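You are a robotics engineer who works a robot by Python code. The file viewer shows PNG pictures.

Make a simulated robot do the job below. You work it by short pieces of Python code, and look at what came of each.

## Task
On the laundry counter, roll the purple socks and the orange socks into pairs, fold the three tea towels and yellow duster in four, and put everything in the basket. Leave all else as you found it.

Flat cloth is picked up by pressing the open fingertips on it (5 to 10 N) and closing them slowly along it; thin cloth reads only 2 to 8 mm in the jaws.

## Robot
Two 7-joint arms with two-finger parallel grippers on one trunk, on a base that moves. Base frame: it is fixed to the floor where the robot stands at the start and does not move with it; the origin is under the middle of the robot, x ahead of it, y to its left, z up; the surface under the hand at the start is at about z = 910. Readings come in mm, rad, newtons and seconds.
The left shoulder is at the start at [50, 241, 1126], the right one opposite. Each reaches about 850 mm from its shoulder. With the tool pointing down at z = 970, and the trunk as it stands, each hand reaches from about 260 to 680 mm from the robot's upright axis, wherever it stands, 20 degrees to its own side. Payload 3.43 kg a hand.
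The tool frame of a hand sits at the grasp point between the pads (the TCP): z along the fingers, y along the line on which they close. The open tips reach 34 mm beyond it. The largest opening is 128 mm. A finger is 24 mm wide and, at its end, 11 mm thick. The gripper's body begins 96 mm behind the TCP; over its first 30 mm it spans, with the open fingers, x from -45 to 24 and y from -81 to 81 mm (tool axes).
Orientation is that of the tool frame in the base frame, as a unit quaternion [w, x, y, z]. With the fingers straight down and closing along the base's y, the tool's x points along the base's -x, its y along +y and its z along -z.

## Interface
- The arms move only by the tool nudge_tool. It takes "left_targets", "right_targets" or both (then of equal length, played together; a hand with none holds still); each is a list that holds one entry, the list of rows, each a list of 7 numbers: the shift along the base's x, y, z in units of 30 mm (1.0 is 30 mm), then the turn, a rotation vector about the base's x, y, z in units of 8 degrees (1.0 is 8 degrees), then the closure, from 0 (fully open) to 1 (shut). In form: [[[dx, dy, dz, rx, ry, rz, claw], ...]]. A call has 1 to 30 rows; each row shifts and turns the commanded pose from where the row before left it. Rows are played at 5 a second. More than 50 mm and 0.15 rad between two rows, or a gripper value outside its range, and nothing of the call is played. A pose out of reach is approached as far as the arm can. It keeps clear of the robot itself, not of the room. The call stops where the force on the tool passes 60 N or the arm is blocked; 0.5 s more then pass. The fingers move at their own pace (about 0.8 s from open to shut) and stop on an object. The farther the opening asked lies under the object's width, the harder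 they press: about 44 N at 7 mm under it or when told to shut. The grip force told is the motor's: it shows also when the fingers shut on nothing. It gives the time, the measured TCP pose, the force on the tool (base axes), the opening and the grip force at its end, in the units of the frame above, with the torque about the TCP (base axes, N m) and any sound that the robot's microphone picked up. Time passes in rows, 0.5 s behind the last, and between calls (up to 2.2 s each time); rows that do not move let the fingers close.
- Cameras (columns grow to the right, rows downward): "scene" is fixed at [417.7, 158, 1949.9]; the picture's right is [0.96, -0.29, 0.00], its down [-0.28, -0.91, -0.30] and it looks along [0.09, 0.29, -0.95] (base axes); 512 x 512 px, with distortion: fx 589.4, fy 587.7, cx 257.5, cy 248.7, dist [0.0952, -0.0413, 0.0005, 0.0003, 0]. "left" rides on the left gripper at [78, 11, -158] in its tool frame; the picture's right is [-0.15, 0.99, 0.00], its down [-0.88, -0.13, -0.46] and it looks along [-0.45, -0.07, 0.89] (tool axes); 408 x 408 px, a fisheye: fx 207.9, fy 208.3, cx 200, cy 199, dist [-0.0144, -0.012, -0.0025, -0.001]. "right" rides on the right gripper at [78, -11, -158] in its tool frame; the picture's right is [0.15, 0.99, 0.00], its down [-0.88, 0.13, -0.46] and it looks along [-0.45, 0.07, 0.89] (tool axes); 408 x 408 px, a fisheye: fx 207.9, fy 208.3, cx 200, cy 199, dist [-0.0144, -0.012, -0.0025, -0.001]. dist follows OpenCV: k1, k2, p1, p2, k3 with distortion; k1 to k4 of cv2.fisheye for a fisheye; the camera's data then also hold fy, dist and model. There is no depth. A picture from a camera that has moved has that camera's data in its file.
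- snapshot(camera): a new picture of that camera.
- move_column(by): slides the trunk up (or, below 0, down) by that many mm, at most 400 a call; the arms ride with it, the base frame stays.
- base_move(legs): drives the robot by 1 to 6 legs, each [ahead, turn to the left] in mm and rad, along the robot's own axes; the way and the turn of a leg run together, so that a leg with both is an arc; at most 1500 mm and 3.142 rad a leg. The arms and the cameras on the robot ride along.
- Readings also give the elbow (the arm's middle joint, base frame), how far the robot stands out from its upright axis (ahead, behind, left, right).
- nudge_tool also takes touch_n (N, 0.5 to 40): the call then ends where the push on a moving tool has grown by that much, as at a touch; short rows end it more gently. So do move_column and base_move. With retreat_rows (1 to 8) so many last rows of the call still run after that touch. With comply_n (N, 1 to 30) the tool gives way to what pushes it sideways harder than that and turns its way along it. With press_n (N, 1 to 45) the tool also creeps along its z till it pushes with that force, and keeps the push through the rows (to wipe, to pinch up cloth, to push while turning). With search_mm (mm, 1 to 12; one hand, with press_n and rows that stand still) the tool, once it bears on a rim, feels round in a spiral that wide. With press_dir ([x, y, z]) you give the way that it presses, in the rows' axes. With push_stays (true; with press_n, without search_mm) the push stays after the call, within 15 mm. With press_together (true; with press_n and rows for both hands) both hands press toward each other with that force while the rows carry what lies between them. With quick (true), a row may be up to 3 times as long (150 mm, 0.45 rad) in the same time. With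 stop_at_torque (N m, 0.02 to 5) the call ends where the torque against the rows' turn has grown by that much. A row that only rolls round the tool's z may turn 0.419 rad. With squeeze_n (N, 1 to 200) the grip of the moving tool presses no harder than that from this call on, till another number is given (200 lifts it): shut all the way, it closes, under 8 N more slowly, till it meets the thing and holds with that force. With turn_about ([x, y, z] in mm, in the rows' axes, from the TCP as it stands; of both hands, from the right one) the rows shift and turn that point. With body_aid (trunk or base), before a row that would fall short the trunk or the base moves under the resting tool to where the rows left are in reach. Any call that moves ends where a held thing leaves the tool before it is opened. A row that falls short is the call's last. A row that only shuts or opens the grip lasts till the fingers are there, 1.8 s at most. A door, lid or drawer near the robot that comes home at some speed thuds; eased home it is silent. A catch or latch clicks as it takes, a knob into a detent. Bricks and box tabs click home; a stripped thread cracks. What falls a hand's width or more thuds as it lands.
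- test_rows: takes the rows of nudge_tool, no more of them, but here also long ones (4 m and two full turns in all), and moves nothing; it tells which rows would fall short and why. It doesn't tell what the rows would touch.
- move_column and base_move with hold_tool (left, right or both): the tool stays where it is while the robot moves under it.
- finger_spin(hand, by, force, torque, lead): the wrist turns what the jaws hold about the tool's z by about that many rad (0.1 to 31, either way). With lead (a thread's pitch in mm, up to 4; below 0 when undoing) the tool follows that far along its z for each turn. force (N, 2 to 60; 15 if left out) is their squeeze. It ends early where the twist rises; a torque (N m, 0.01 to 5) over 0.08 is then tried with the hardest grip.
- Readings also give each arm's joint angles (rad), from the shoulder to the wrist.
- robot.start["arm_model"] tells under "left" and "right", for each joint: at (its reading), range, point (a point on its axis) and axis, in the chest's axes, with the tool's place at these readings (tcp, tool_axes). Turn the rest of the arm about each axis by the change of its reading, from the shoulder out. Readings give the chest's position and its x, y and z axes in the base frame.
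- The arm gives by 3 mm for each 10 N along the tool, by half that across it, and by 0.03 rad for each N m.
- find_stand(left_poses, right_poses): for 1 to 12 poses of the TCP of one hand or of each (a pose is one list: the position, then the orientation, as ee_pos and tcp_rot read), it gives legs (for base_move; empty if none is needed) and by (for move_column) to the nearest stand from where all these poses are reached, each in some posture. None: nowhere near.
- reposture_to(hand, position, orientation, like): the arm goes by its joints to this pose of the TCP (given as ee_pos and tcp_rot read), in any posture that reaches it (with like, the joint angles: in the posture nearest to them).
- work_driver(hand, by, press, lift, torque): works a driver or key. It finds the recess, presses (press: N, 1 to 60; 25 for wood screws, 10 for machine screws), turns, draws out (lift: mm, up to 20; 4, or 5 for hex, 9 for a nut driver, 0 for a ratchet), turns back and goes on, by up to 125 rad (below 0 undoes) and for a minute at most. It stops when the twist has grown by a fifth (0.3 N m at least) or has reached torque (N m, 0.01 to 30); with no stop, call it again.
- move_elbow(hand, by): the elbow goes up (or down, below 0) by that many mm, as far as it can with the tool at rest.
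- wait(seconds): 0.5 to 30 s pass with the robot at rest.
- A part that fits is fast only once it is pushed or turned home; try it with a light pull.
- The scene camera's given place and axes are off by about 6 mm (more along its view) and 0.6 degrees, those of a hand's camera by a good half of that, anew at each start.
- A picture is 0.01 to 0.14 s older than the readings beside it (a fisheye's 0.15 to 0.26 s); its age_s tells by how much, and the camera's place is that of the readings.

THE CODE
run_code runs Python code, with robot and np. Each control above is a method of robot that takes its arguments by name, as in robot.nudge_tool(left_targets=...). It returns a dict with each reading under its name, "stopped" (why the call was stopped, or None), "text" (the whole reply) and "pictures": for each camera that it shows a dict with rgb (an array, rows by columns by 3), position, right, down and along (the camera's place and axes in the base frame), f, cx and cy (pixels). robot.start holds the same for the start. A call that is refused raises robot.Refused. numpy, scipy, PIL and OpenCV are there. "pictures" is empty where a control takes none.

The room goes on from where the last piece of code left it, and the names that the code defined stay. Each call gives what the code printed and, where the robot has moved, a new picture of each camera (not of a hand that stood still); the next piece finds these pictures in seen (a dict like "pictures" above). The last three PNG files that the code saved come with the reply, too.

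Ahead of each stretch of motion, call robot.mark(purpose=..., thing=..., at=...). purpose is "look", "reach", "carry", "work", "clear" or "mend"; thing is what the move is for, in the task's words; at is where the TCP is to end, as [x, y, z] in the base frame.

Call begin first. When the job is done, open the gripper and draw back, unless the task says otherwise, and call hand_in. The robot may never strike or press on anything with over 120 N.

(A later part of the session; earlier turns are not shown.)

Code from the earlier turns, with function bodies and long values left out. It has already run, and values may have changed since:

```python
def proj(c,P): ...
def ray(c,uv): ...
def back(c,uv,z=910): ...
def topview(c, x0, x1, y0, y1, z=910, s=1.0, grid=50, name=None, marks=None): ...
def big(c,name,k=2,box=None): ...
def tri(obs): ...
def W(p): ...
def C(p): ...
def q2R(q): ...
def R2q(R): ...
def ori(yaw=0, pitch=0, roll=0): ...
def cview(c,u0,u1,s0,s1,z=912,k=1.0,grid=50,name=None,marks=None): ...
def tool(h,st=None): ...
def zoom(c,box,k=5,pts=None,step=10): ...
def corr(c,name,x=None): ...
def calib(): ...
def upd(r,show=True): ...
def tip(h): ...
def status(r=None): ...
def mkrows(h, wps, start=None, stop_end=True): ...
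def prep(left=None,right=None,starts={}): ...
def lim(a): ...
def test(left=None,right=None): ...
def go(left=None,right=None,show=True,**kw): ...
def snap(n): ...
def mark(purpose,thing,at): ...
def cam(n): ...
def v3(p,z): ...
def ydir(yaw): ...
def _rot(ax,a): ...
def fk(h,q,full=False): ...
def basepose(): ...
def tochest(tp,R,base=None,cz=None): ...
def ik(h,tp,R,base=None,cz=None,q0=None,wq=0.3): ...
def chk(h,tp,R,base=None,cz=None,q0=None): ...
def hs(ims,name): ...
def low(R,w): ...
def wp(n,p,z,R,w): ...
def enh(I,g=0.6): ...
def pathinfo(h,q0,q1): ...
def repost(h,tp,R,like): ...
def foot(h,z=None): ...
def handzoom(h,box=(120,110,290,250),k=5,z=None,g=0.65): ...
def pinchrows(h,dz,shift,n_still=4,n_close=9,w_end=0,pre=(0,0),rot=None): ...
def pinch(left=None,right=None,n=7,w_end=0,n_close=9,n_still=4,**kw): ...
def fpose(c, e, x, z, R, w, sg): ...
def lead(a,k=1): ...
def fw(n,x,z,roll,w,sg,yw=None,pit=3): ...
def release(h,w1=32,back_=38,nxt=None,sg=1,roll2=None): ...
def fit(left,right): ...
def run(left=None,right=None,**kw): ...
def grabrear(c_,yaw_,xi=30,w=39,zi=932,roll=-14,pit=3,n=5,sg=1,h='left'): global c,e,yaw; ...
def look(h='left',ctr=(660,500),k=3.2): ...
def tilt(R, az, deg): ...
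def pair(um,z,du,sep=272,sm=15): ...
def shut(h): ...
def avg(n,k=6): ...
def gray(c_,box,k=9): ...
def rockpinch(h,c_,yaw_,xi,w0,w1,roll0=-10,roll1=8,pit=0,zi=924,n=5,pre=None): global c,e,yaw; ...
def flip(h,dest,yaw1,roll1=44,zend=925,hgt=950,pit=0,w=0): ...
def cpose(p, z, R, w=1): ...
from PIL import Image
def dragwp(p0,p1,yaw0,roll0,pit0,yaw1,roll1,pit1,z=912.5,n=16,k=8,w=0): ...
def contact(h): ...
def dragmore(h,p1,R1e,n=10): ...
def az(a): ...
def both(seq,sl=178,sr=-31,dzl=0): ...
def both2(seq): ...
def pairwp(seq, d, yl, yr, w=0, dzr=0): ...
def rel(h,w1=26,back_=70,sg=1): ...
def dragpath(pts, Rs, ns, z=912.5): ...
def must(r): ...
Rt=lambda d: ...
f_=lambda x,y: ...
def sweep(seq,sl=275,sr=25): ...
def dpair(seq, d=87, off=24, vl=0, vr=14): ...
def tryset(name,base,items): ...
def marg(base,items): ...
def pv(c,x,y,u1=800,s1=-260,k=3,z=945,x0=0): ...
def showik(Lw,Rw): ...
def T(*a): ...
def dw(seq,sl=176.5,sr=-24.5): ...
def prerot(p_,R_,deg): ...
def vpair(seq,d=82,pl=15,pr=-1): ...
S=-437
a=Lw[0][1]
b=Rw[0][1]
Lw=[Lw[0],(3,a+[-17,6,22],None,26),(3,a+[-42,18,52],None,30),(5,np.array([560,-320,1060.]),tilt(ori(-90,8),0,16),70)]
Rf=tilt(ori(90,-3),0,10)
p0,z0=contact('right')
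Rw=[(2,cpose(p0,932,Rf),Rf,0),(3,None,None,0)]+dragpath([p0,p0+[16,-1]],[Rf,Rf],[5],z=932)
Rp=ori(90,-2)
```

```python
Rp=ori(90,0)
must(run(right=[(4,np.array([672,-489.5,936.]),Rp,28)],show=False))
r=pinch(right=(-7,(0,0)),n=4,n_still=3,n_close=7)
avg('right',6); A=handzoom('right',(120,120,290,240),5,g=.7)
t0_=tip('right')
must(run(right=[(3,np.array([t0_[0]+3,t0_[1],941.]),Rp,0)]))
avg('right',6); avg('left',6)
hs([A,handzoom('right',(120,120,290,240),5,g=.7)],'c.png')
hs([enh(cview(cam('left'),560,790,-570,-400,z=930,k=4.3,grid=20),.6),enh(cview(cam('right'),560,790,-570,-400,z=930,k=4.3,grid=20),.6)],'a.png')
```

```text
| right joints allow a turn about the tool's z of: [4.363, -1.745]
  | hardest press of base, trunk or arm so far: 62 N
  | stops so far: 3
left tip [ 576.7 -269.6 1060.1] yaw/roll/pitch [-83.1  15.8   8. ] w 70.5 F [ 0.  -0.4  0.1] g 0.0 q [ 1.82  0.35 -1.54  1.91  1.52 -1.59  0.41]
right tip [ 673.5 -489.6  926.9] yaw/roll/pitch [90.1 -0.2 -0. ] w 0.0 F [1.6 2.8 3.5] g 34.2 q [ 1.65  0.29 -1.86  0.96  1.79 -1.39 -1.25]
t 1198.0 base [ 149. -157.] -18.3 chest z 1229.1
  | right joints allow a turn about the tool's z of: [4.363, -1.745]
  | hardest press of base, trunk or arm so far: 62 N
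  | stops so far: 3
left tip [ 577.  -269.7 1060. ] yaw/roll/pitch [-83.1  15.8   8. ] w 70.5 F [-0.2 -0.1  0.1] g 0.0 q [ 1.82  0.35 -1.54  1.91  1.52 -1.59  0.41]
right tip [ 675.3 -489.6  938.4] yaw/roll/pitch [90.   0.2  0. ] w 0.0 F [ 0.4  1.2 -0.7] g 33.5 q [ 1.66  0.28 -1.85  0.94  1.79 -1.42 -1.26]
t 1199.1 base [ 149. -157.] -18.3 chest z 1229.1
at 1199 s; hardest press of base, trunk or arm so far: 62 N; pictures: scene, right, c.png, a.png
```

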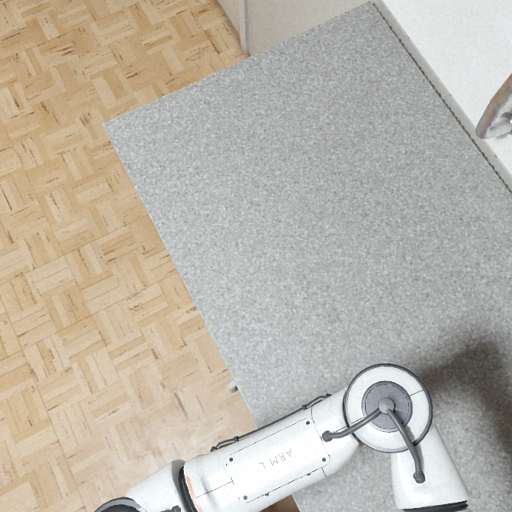

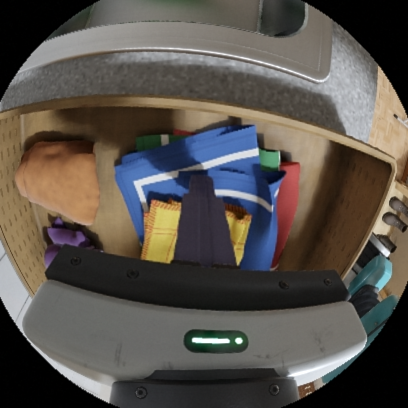

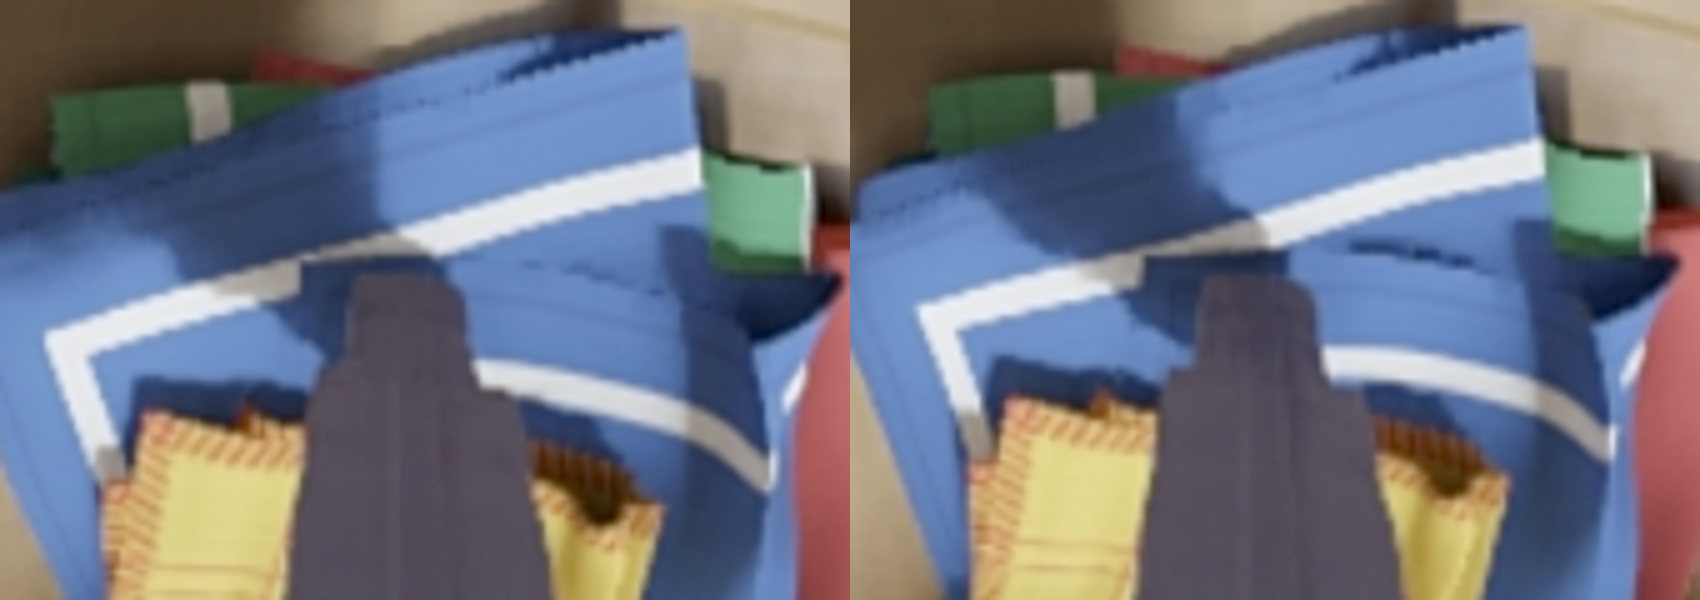

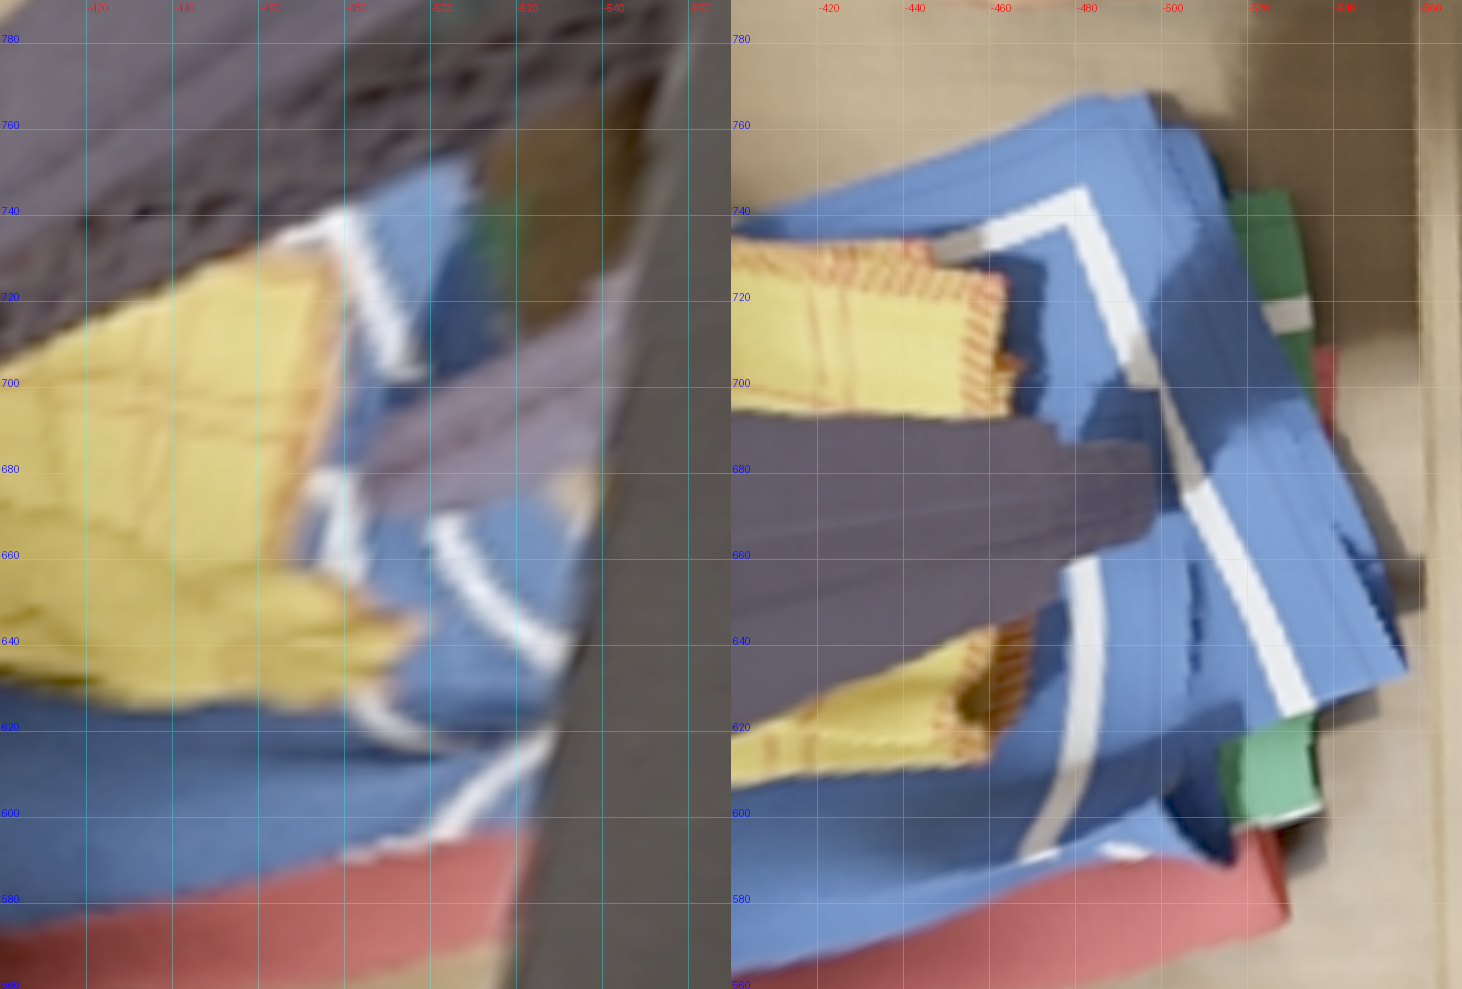

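```python
must(run(right=[(4,np.array([688.5,-489.5,937.]),Rp,38),(1,np.array([688.5,-489.5,936.]),Rp,38)],show=False))
r=pinch(right=(-7,(-17,0)),n=6,n_still=3,n_close=9)
avg('right',6); avg('left',6)
hs([handzoom('right',(120,120,290,240),6,g=.7),enh(cview(cam('left'),600,790,-570,-420,z=930,k=4.3,grid=20),.6)],'c.png')
```

```text
| right joints allow a turn about the tool's z of: [4.363, -1.745]
  | hardest press of base, trunk or arm so far: 62 N
  | stops so far: 3
left tip [ 576.8 -269.6 1060. ] yaw/roll/pitch [-83.1  15.8   8. ] w 70.5 F [ 0.7  0.3 -0.2] g 0.1 q [ 1.82  0.35 -1.54  1.92  1.52 -1.59  0.41]
right tip [ 672.6 -489.2  926.2] yaw/roll/pitch [89.8 -0.4  0.2] w 2.1 F [3.  1.2 5.3] g 13.8 q [ 1.63  0.3  -1.84  0.98  1.76 -1.39 -1.24]
t 1203.6 base [ 149. -157.] -18.3 chest z 1229.1
at 1204 s; hardest press of base, trunk or arm so far: 62 N; pictures: scene, right, c.png
```

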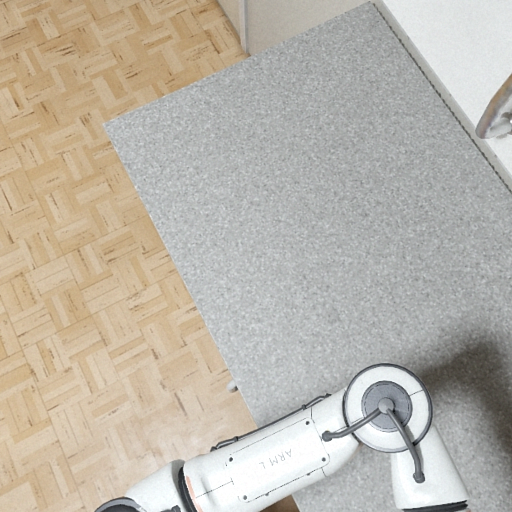

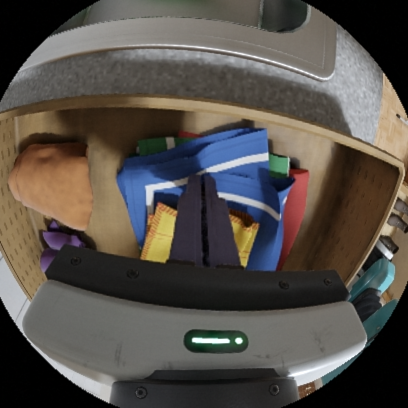

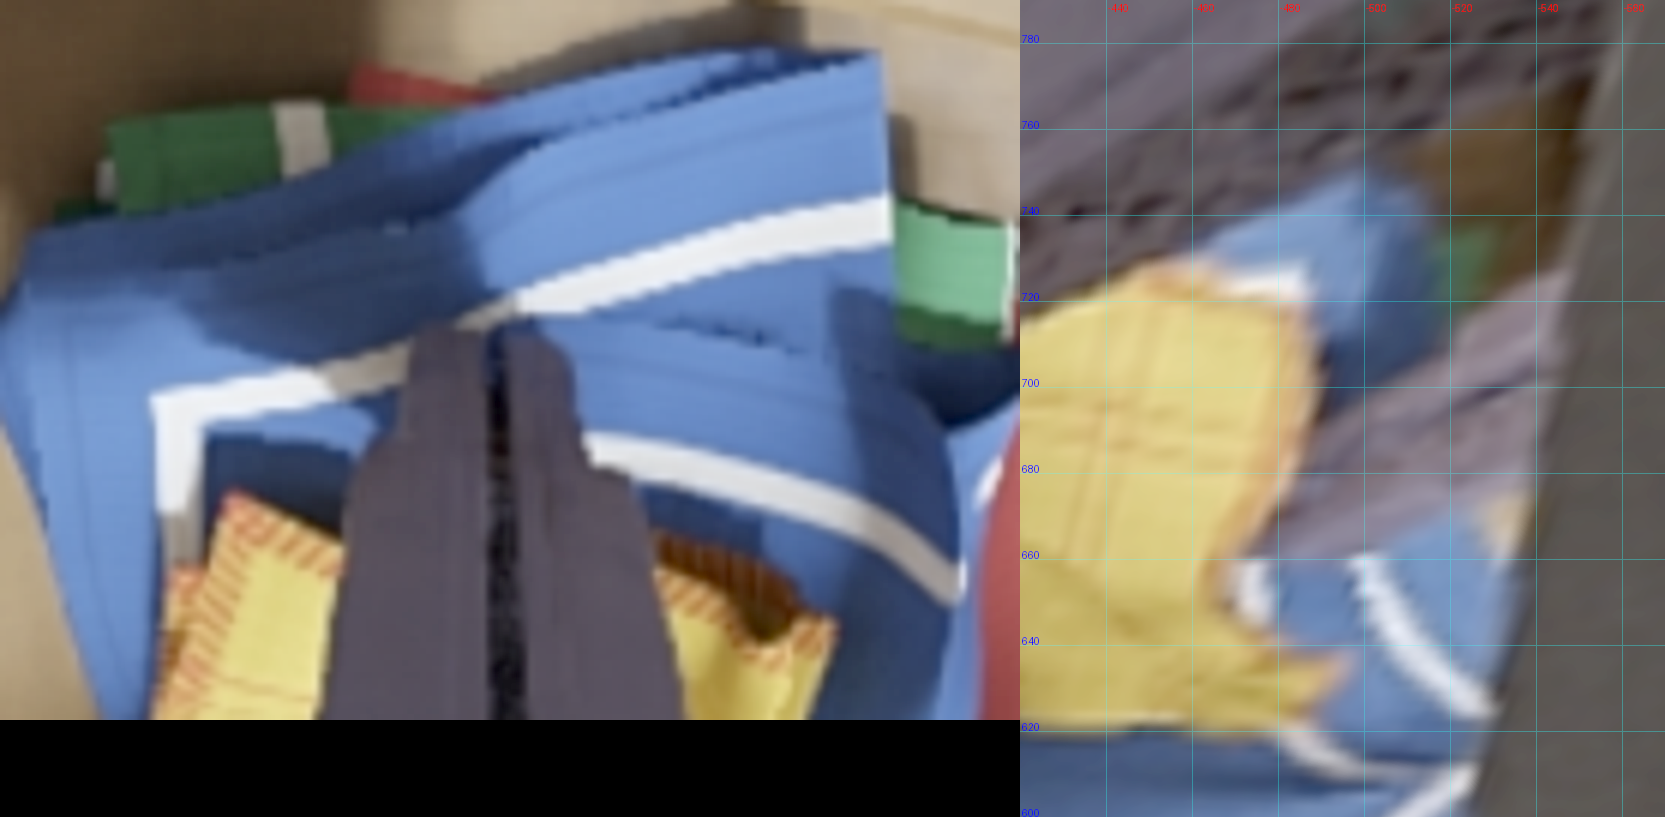

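```python
status()
```

```text
left tip [ 576.8 -269.6 1060. ] yaw/roll/pitch [-83.1  15.8   8. ] w 70.5 F [ 0.7  0.3 -0.2] g 0.1 q [ 1.82  0.35 -1.54  1.92  1.52 -1.59  0.41]
right tip [ 672.6 -489.2  926.2] yaw/roll/pitch [89.8 -0.4  0.2] w 2.1 F [3.  1.2 5.3] g 13.8 q [ 1.63  0.3  -1.84  0.98  1.76 -1.39 -1.24]
t 1203.6 base [ 149. -157.] -18.3 chest z 1229.1
at 1204 s; hardest press of base, trunk or arm so far: 62 N; pictures: none, as the robot has not moved
```

```python
Rp=ori(90,0)
mark('work','blue tea towel',[680,-490,941])
r=must(run(right=[(4,[678,-489.5,941],Rp,0)]))
status()
cl=avg('left',6); cr=avg('right',6)
hs([enh(zoom(cr,(100,90,300,290),4,step=1000),0.7),cview(cl,560,830,-570,-330,z=930,k=3)],'a.png')
```

```text
| right joints allow a turn about the tool's z of: [4.363, -1.745]
  | hardest press of base, trunk or arm so far: 62 N
  | stops so far: 3
left tip [ 577.  -269.7 1060. ] yaw/roll/pitch [-83.1  15.8   8. ] w 70.5 F [ 0.9  0.4 -0.1] g 0.1 q [ 1.82  0.35 -1.54  1.91  1.52 -1.59  0.41]
right tip [ 676.2 -489.9  937.7] yaw/roll/pitch [89.9  0.2  0.1] w 2.1 F [-0.7  2.1 -1.6] g 13.8 q [ 1.64  0.28 -1.83  0.93  1.77 -1.43 -1.27]
t 1204.7 base [ 149. -157.] -18.3 chest z 1229.1
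left tip [ 577.  -269.7 1060. ] yaw/roll/pitch [-83.1  15.8   8. ] w 70.5 F [ 0.9  0.4 -0.1] g 0.1 q [ 1.82  0.35 -1.54  1.91  1.52 -1.59  0.41]
right tip [ 676.2 -489.9  937.7] yaw/roll/pitch [89.9  0.2  0.1] w 2.1 F [-0.7  2.1 -1.6] g 13.8 q [ 1.64  0.28 -1.83  0.93  1.77 -1.43 -1.27]
t 1204.7 base [ 149. -157.] -18.3 chest z 1229.1
at 1205 s; hardest press of base, trunk or arm so far: 62 N; pictures: scene, right, a.png
```

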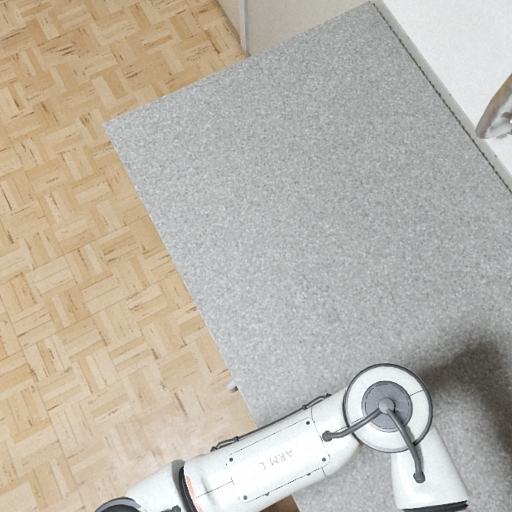

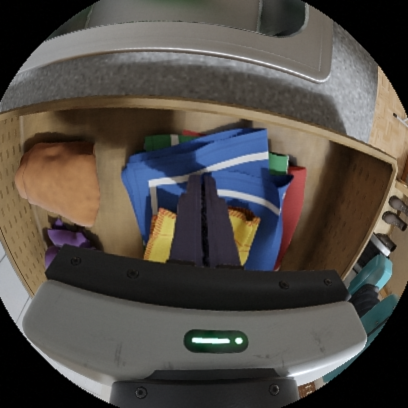

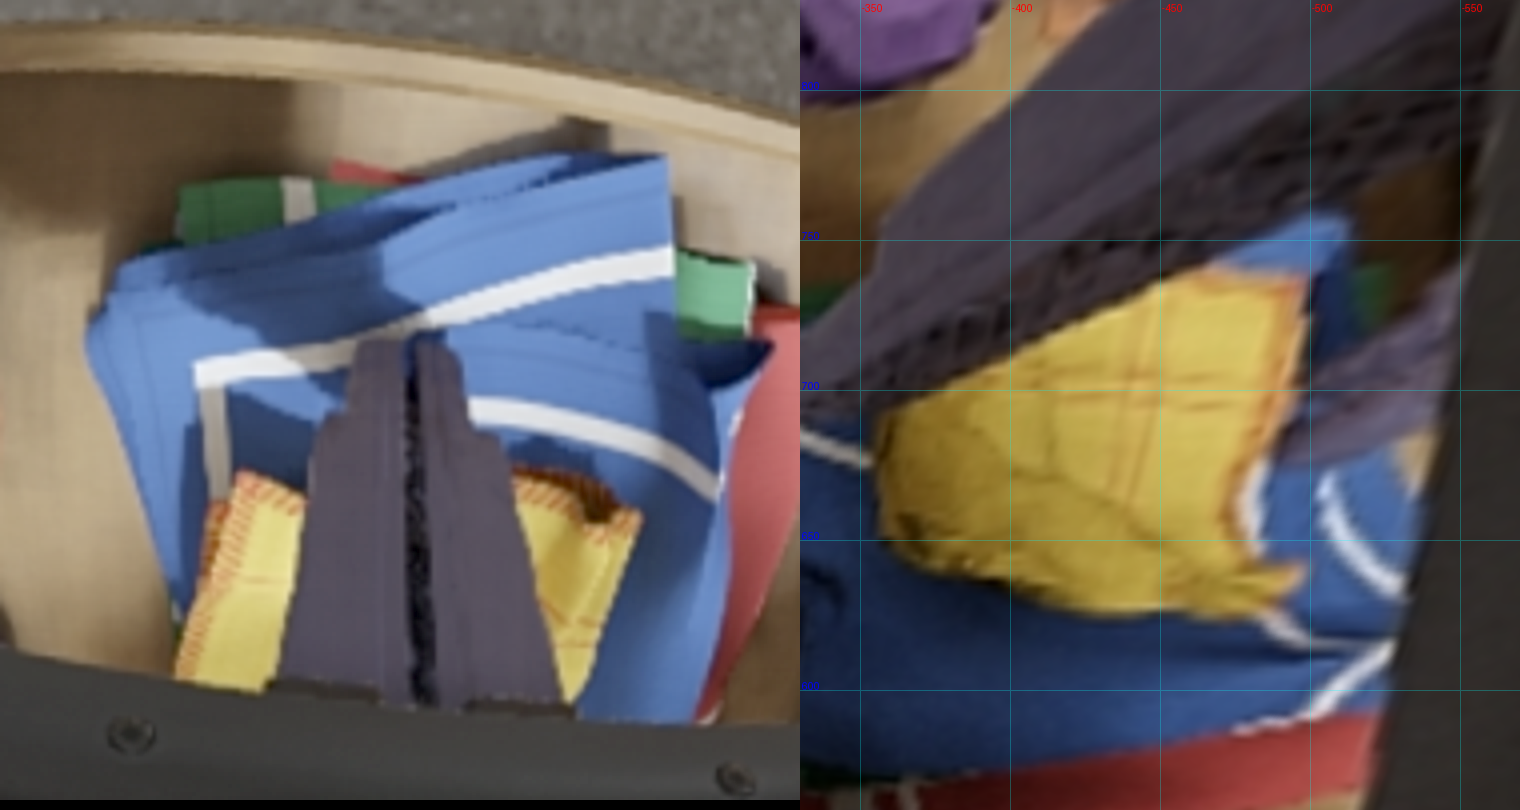

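```python
cr=avg('right',10); cl=avg('left',10)
hs([enh(zoom(cr,(160,140,280,240),8,step=1000),0.6),enh(Image.fromarray(cl['rgb']).resize((816,816),Image.BICUBIC),0.7)],'a.png')
print(proj(cl,W(np.array([tip('right')]))))
```

```text
[[229.93307163 237.60905008]]
at 1205 s; hardest press of base, trunk or arm so far: 62 N; pictures: a.png
```

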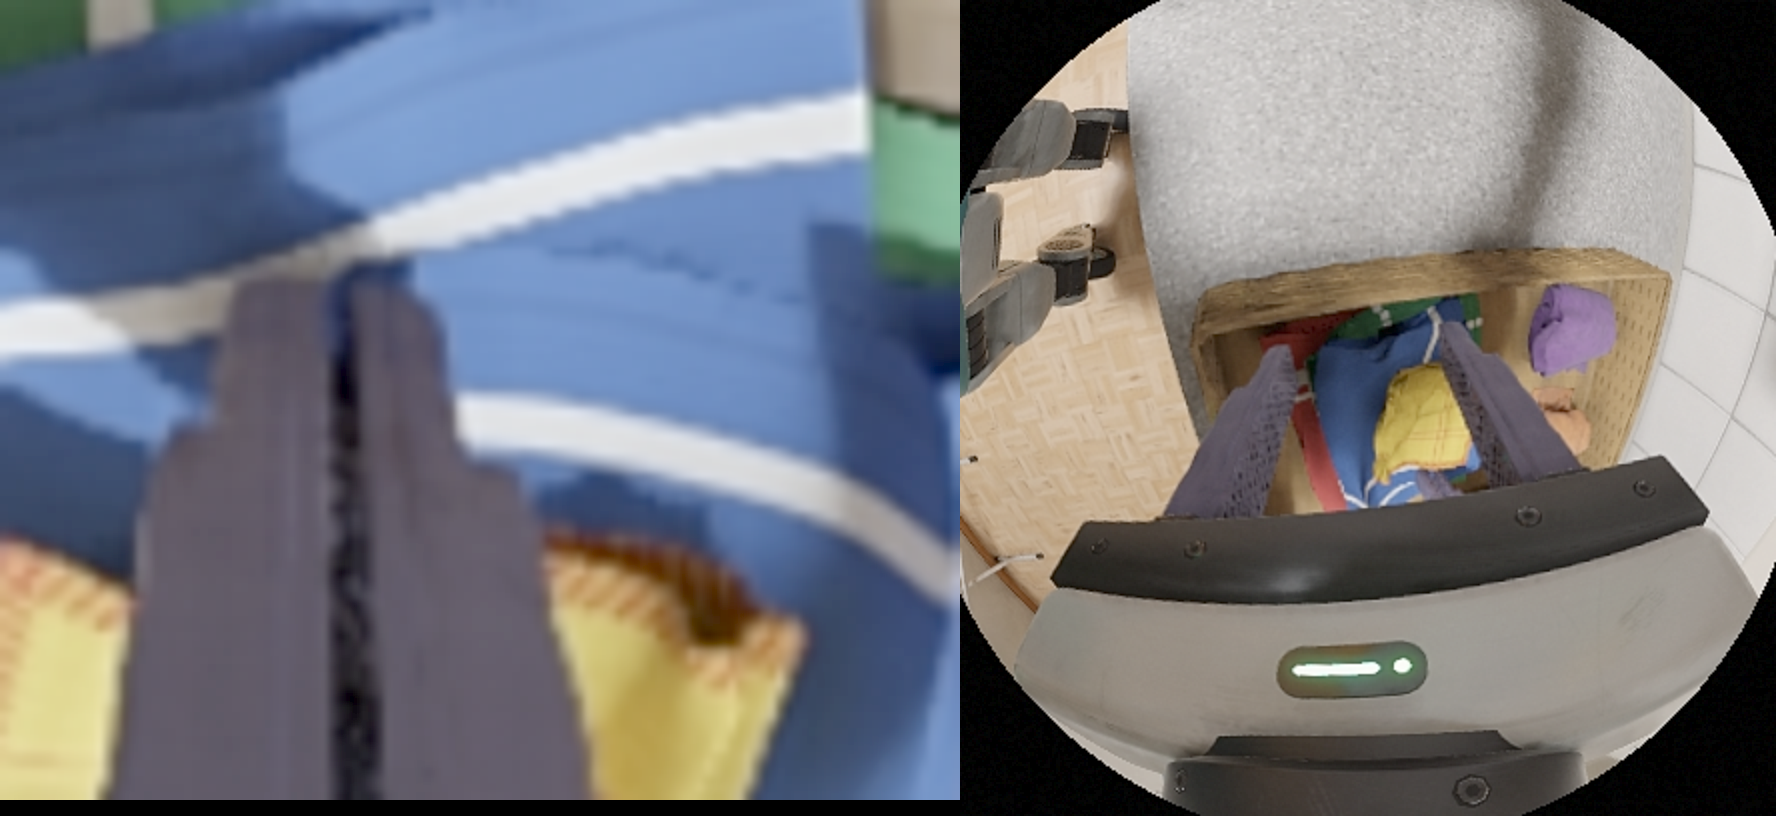

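```python
Rq=tilt(Rp,0,6)
chk('right',[706,-492,937],Rq)
mark('work','blue tea towel',[706,-492,937])
r=must(run(right=[(7,[707,-492,938],Rq,0)]))
status()
cr=avg('right',8); cl=avg('left',8)
hs([enh(zoom(cr,(100,90,300,290),4,step=1000),0.7),cview(cl,560,830,-570,-330,z=930,k=3)],'a.png')
```

```text
right [ 706 -492  937] base None q [ 1.64  0.28 -1.82  0.92  1.73 -1.33 -1.27] err 0.0
  | right joints allow a turn about the tool's z of: [4.363, -1.745]
  | hardest press of base, trunk or arm so far: 62 N
  | stops so far: 3
left tip [ 576.9 -269.8 1060. ] yaw/roll/pitch [-83.1  15.8   8. ] w 70.5 F [-0.8  1.  -0.2] g 0.0 q [ 1.82  0.35 -1.54  1.91  1.52 -1.59  0.41]
right tip [ 707.9 -492.5  938.2] yaw/roll/pitch [90.3 -5.8 -0.4] w 2.1 F [-0.8  0.8 -0.9] g 13.9 q [ 1.63  0.27 -1.81  0.9   1.72 -1.34 -1.28]
t 1206.7 base [ 149. -157.] -18.3 chest z 1229.1
left tip [ 576.9 -269.8 1060. ] yaw/roll/pitch [-83.1  15.8   8. ] w 70.5 F [-0.8  1.  -0.2] g 0.0 q [ 1.82  0.35 -1.54  1.91  1.52 -1.59  0.41]
right tip [ 707.9 -492.5  938.2] yaw/roll/pitch [90.3 -5.8 -0.4] w 2.1 F [-0.8  0.8 -0.9] g 13.9 q [ 1.63  0.27 -1.81  0.9   1.72 -1.34 -1.28]
t 1206.7 base [ 149. -157.] -18.3 chest z 1229.1
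at 1207 s; hardest press of base, trunk or arm so far: 62 N; pictures: scene, right, a.png
```

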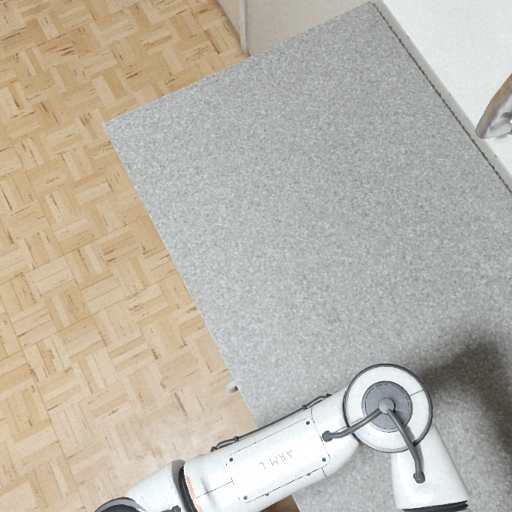

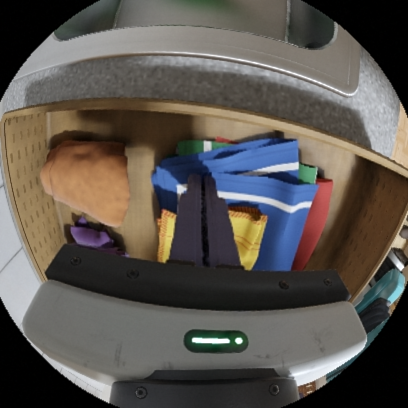

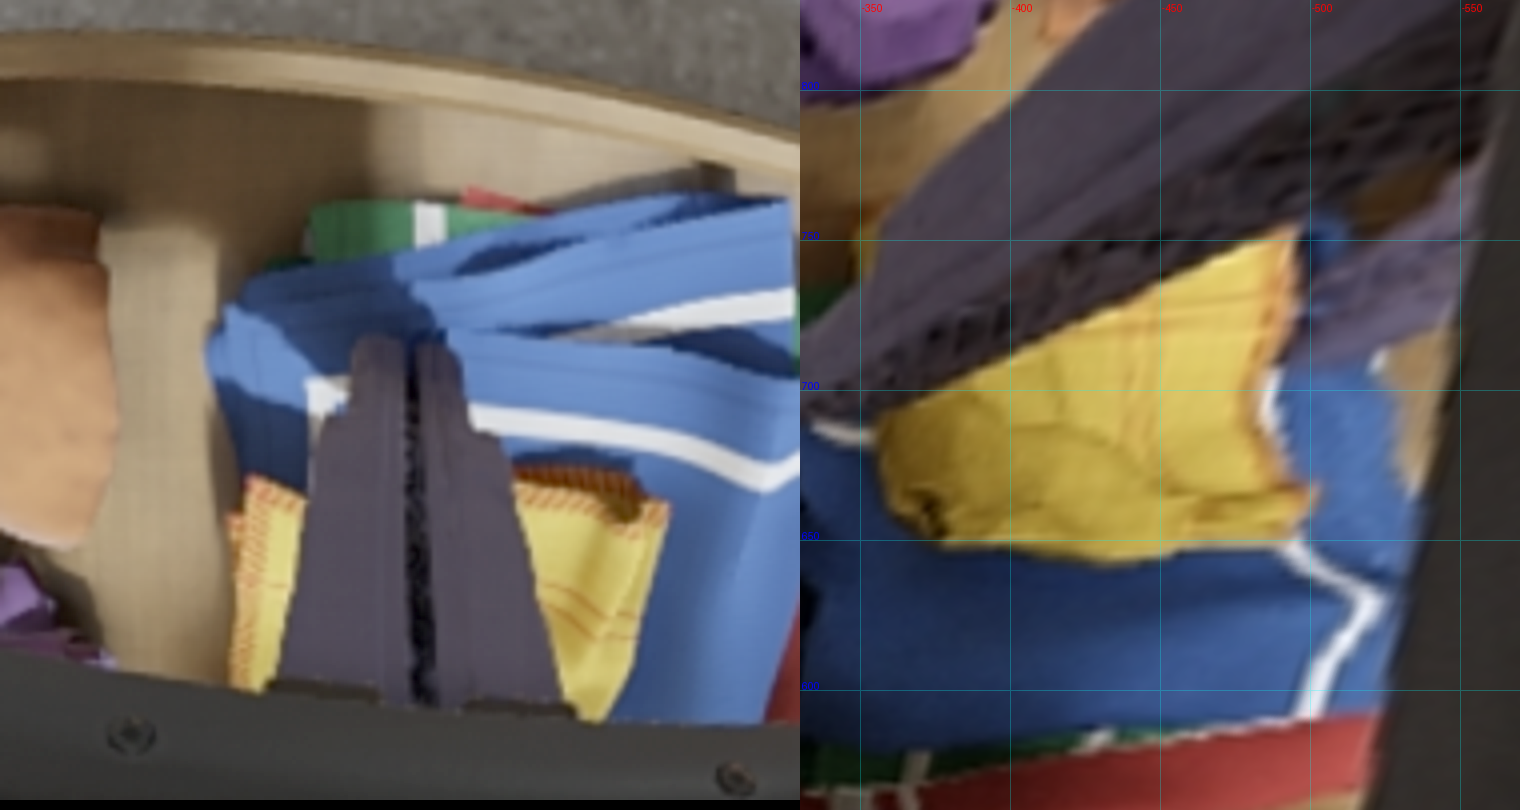

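```python
pl=proj(cl,W(np.array([[628,-521,930.],[592,-500,930]])))
print(pl)
print(T((cl,pl[0]),(cr,(291,209.5))))
hs([cview(cr,540,830,-570,-400,z=928,k=3.5),enh(zoom(cl,(160,170,280,270),8,step=1000),0.6)],'a.png')
```

```text
[[208.14638257 250.15493358]
 [192.31146855 247.4339426 ]]
(array([ 617.4, -489.2,  958.8]), array([1.4, 1.4]))
at 1207 s; hardest press of base, trunk or arm so far: 62 N; pictures: a.png
```

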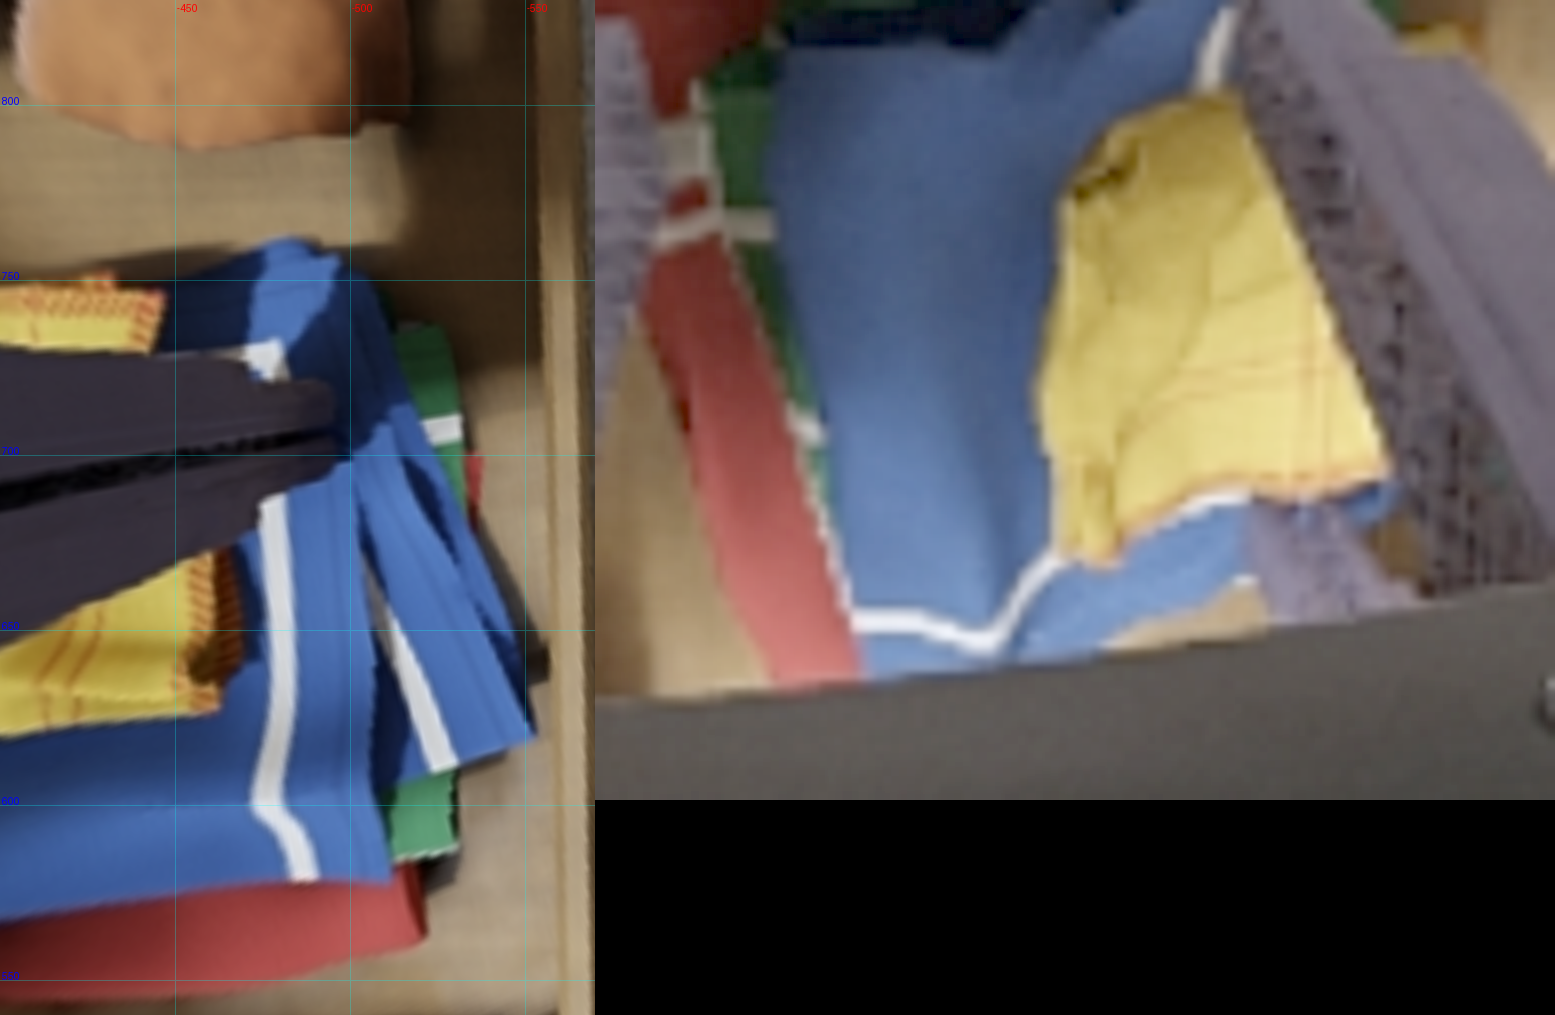

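```python
Rq2=tilt(Rp,0,9)
chk('right',[727,-495,934],Rq2)
mark('work','blue tea towel',[727,-495,934])
r=must(run(right=[(6,[727,-495,935],Rq2,0)]))
status()
cr=avg('right',8); cl=avg('left',8)
hs([cview(cr,540,830,-570,-400,z=928,k=3.5),enh(zoom(cl,(150,140,290,270),7,step=1000),0.6)],'a.png')
```

```text
right [ 727 -495  934] base None q [ 1.61  0.25 -1.8   0.85  1.71 -1.28 -1.3 ] err 0.0
  | right joints allow a turn about the tool's z of: [4.363, -1.571]
  | hardest press of base, trunk or arm so far: 62 N
  | stops so far: 3
left tip [ 576.9 -269.8 1060. ] yaw/roll/pitch [-83.1  15.8   8. ] w 70.5 F [-1.4  0.5 -0.3] g 0.0 q [ 1.82  0.35 -1.54  1.92  1.52 -1.59  0.41]
right tip [ 726.6 -495.4  935.1] yaw/roll/pitch [89.9 -8.9  0.2] w 2.1 F [-1.3  0.3 -0.2] g 14.0 q [ 1.61  0.26 -1.79  0.85  1.7  -1.29 -1.3 ]
t 1208.5 base [ 149. -157.] -18.3 chest z 1229.1
left tip [ 576.9 -269.8 1060. ] yaw/roll/pitch [-83.1  15.8   8. ] w 70.5 F [-1.4  0.5 -0.3] g 0.0 q [ 1.82  0.35 -1.54  1.92  1.52 -1.59  0.41]
right tip [ 726.6 -495.4  935.1] yaw/roll/pitch [89.9 -8.9  0.2] w 2.1 F [-1.3  0.3 -0.2] g 14.0 q [ 1.61  0.26 -1.79  0.85  1.7  -1.29 -1.3 ]
t 1208.5 base [ 149. -157.] -18.3 chest z 1229.1
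at 1209 s; hardest press of base, trunk or arm so far: 62 N; pictures: scene, right, a.png
```

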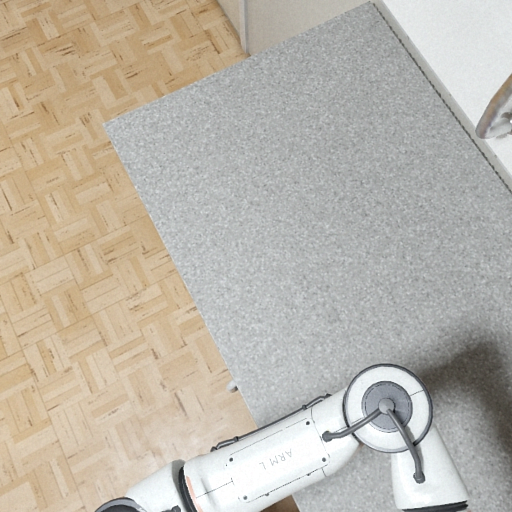

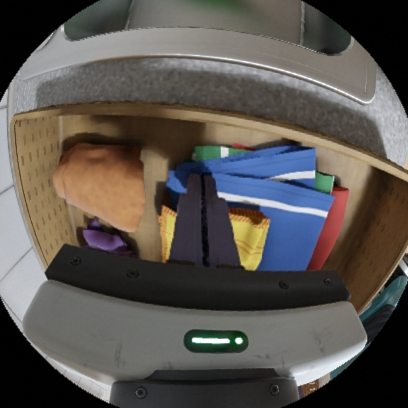

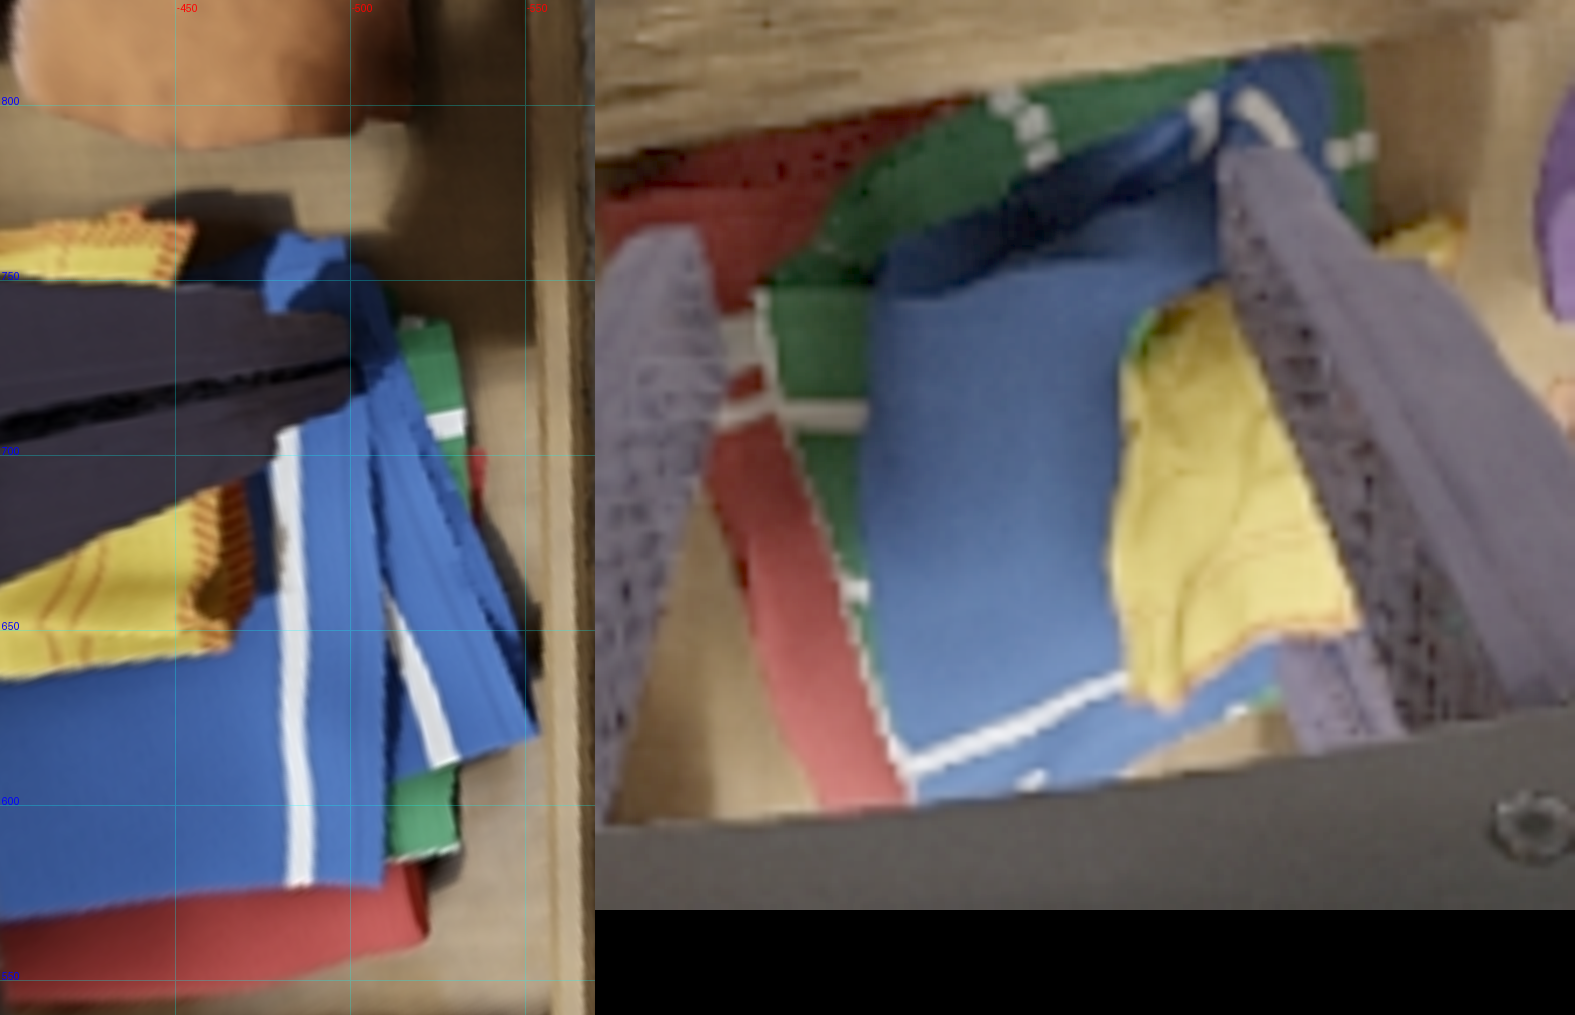

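```python
print(C(tool('right')[1].apply([0,1,0])))
rr=rel('right',w1=36,back_=80,sg=-1)
rr[0]=(6,)+rr[0][1:]
print(rr)
mark('clear','blue tea towel',rr[1][1])
r=must(run(right=rr))
status()
cr=avg('right',8); cl=avg('left',8)
hs([cview(cr,520,860,-570,-330,z=930,k=3),enh(zoom(cl,(150,140,290,270),7,step=1000),0.6)],'a.png')
```

```text
[-0.98796217  0.00194278 -0.15468349]
[(6, array([ 743.30519784, -495.45273598,  938.73133495]), None, 36), (4, array([ 730.93004665, -495.72345456, 1017.7679236 ]), None, 40)]
  | right joints allow a turn about the tool's z of: [4.363, -1.571]
  | hardest press of base, trunk or arm so far: 62 N
  | stops so far: 3
left tip [ 576.9 -269.6 1059.9] yaw/roll/pitch [-83.1  15.8   8. ] w 70.5 F [-1.5  0.3 -0.5] g 0.0 q [ 1.81  0.35 -1.54  1.92  1.52 -1.59  0.41]
right tip [ 730.8 -495.2 1017.8] yaw/roll/pitch [89.9 -9.2  0. ] w 39.8 F [-0.4  0.6 -1. ] g 0.1 q [ 1.74  0.24 -1.76  0.81  1.75 -1.42 -1.33]
t 1210.9 base [ 149. -157.] -18.3 chest z 1230.0
left tip [ 576.9 -269.6 1059.9] yaw/roll/pitch [-83.1  15.8   8. ] w 70.5 F [-1.5  0.3 -0.5] g 0.0 q [ 1.81  0.35 -1.54  1.92  1.52 -1.59  0.41]
right tip [ 730.8 -495.2 1017.8] yaw/roll/pitch [89.9 -9.2  0. ] w 39.8 F [-0.4  0.6 -1. ] g 0.1 q [ 1.74  0.24 -1.76  0.81  1.75 -1.42 -1.33]
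t 1210.9 base [ 149. -157.] -18.3 chest z 1230.0
at 1211 s; hardest press of base, trunk or arm so far: 62 N; pictures: scene, right, a.png
```

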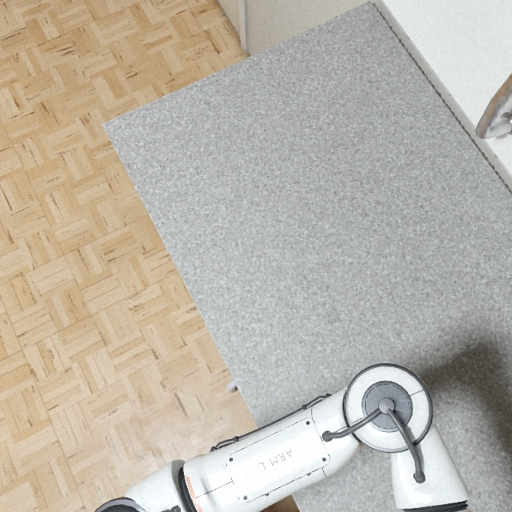

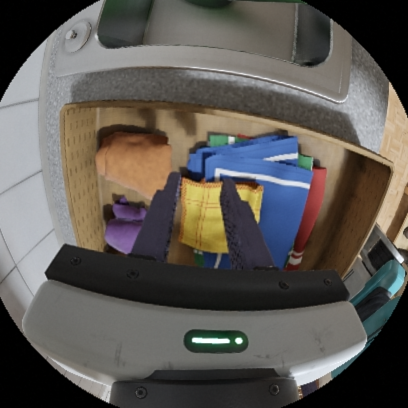

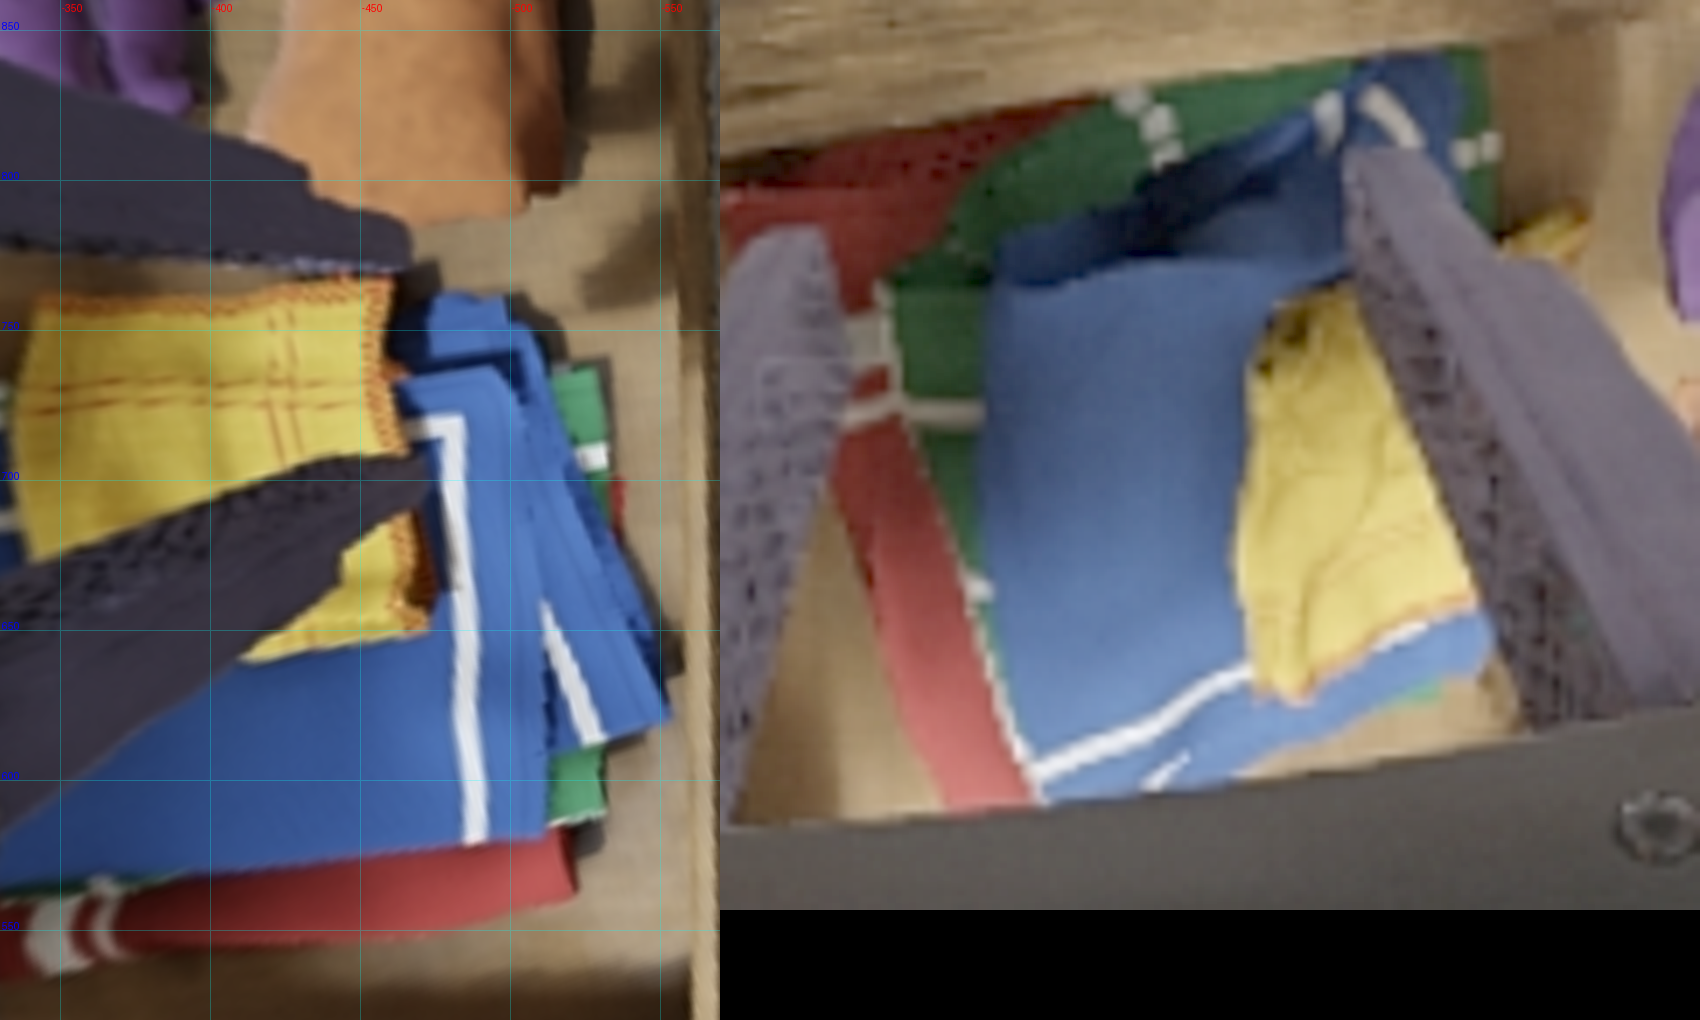

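```python
cr=avg('right',10); cl=avg('left',10)
hs([enh(zoom(cr,(50,90,400,290),3,step=1000),0.7),enh(zoom(cl,(110,110,370,270),3,step=1000),0.7)],'a.png')
hs([cview(cr,490,930,-580,-250,z=930,k=2.4),cview(cl,490,930,-580,-250,z=930,k=2.4)],'b.png')
```

```text
at 1211 s; hardest press of base, trunk or arm so far: 62 N; pictures: a.png, b.png
```

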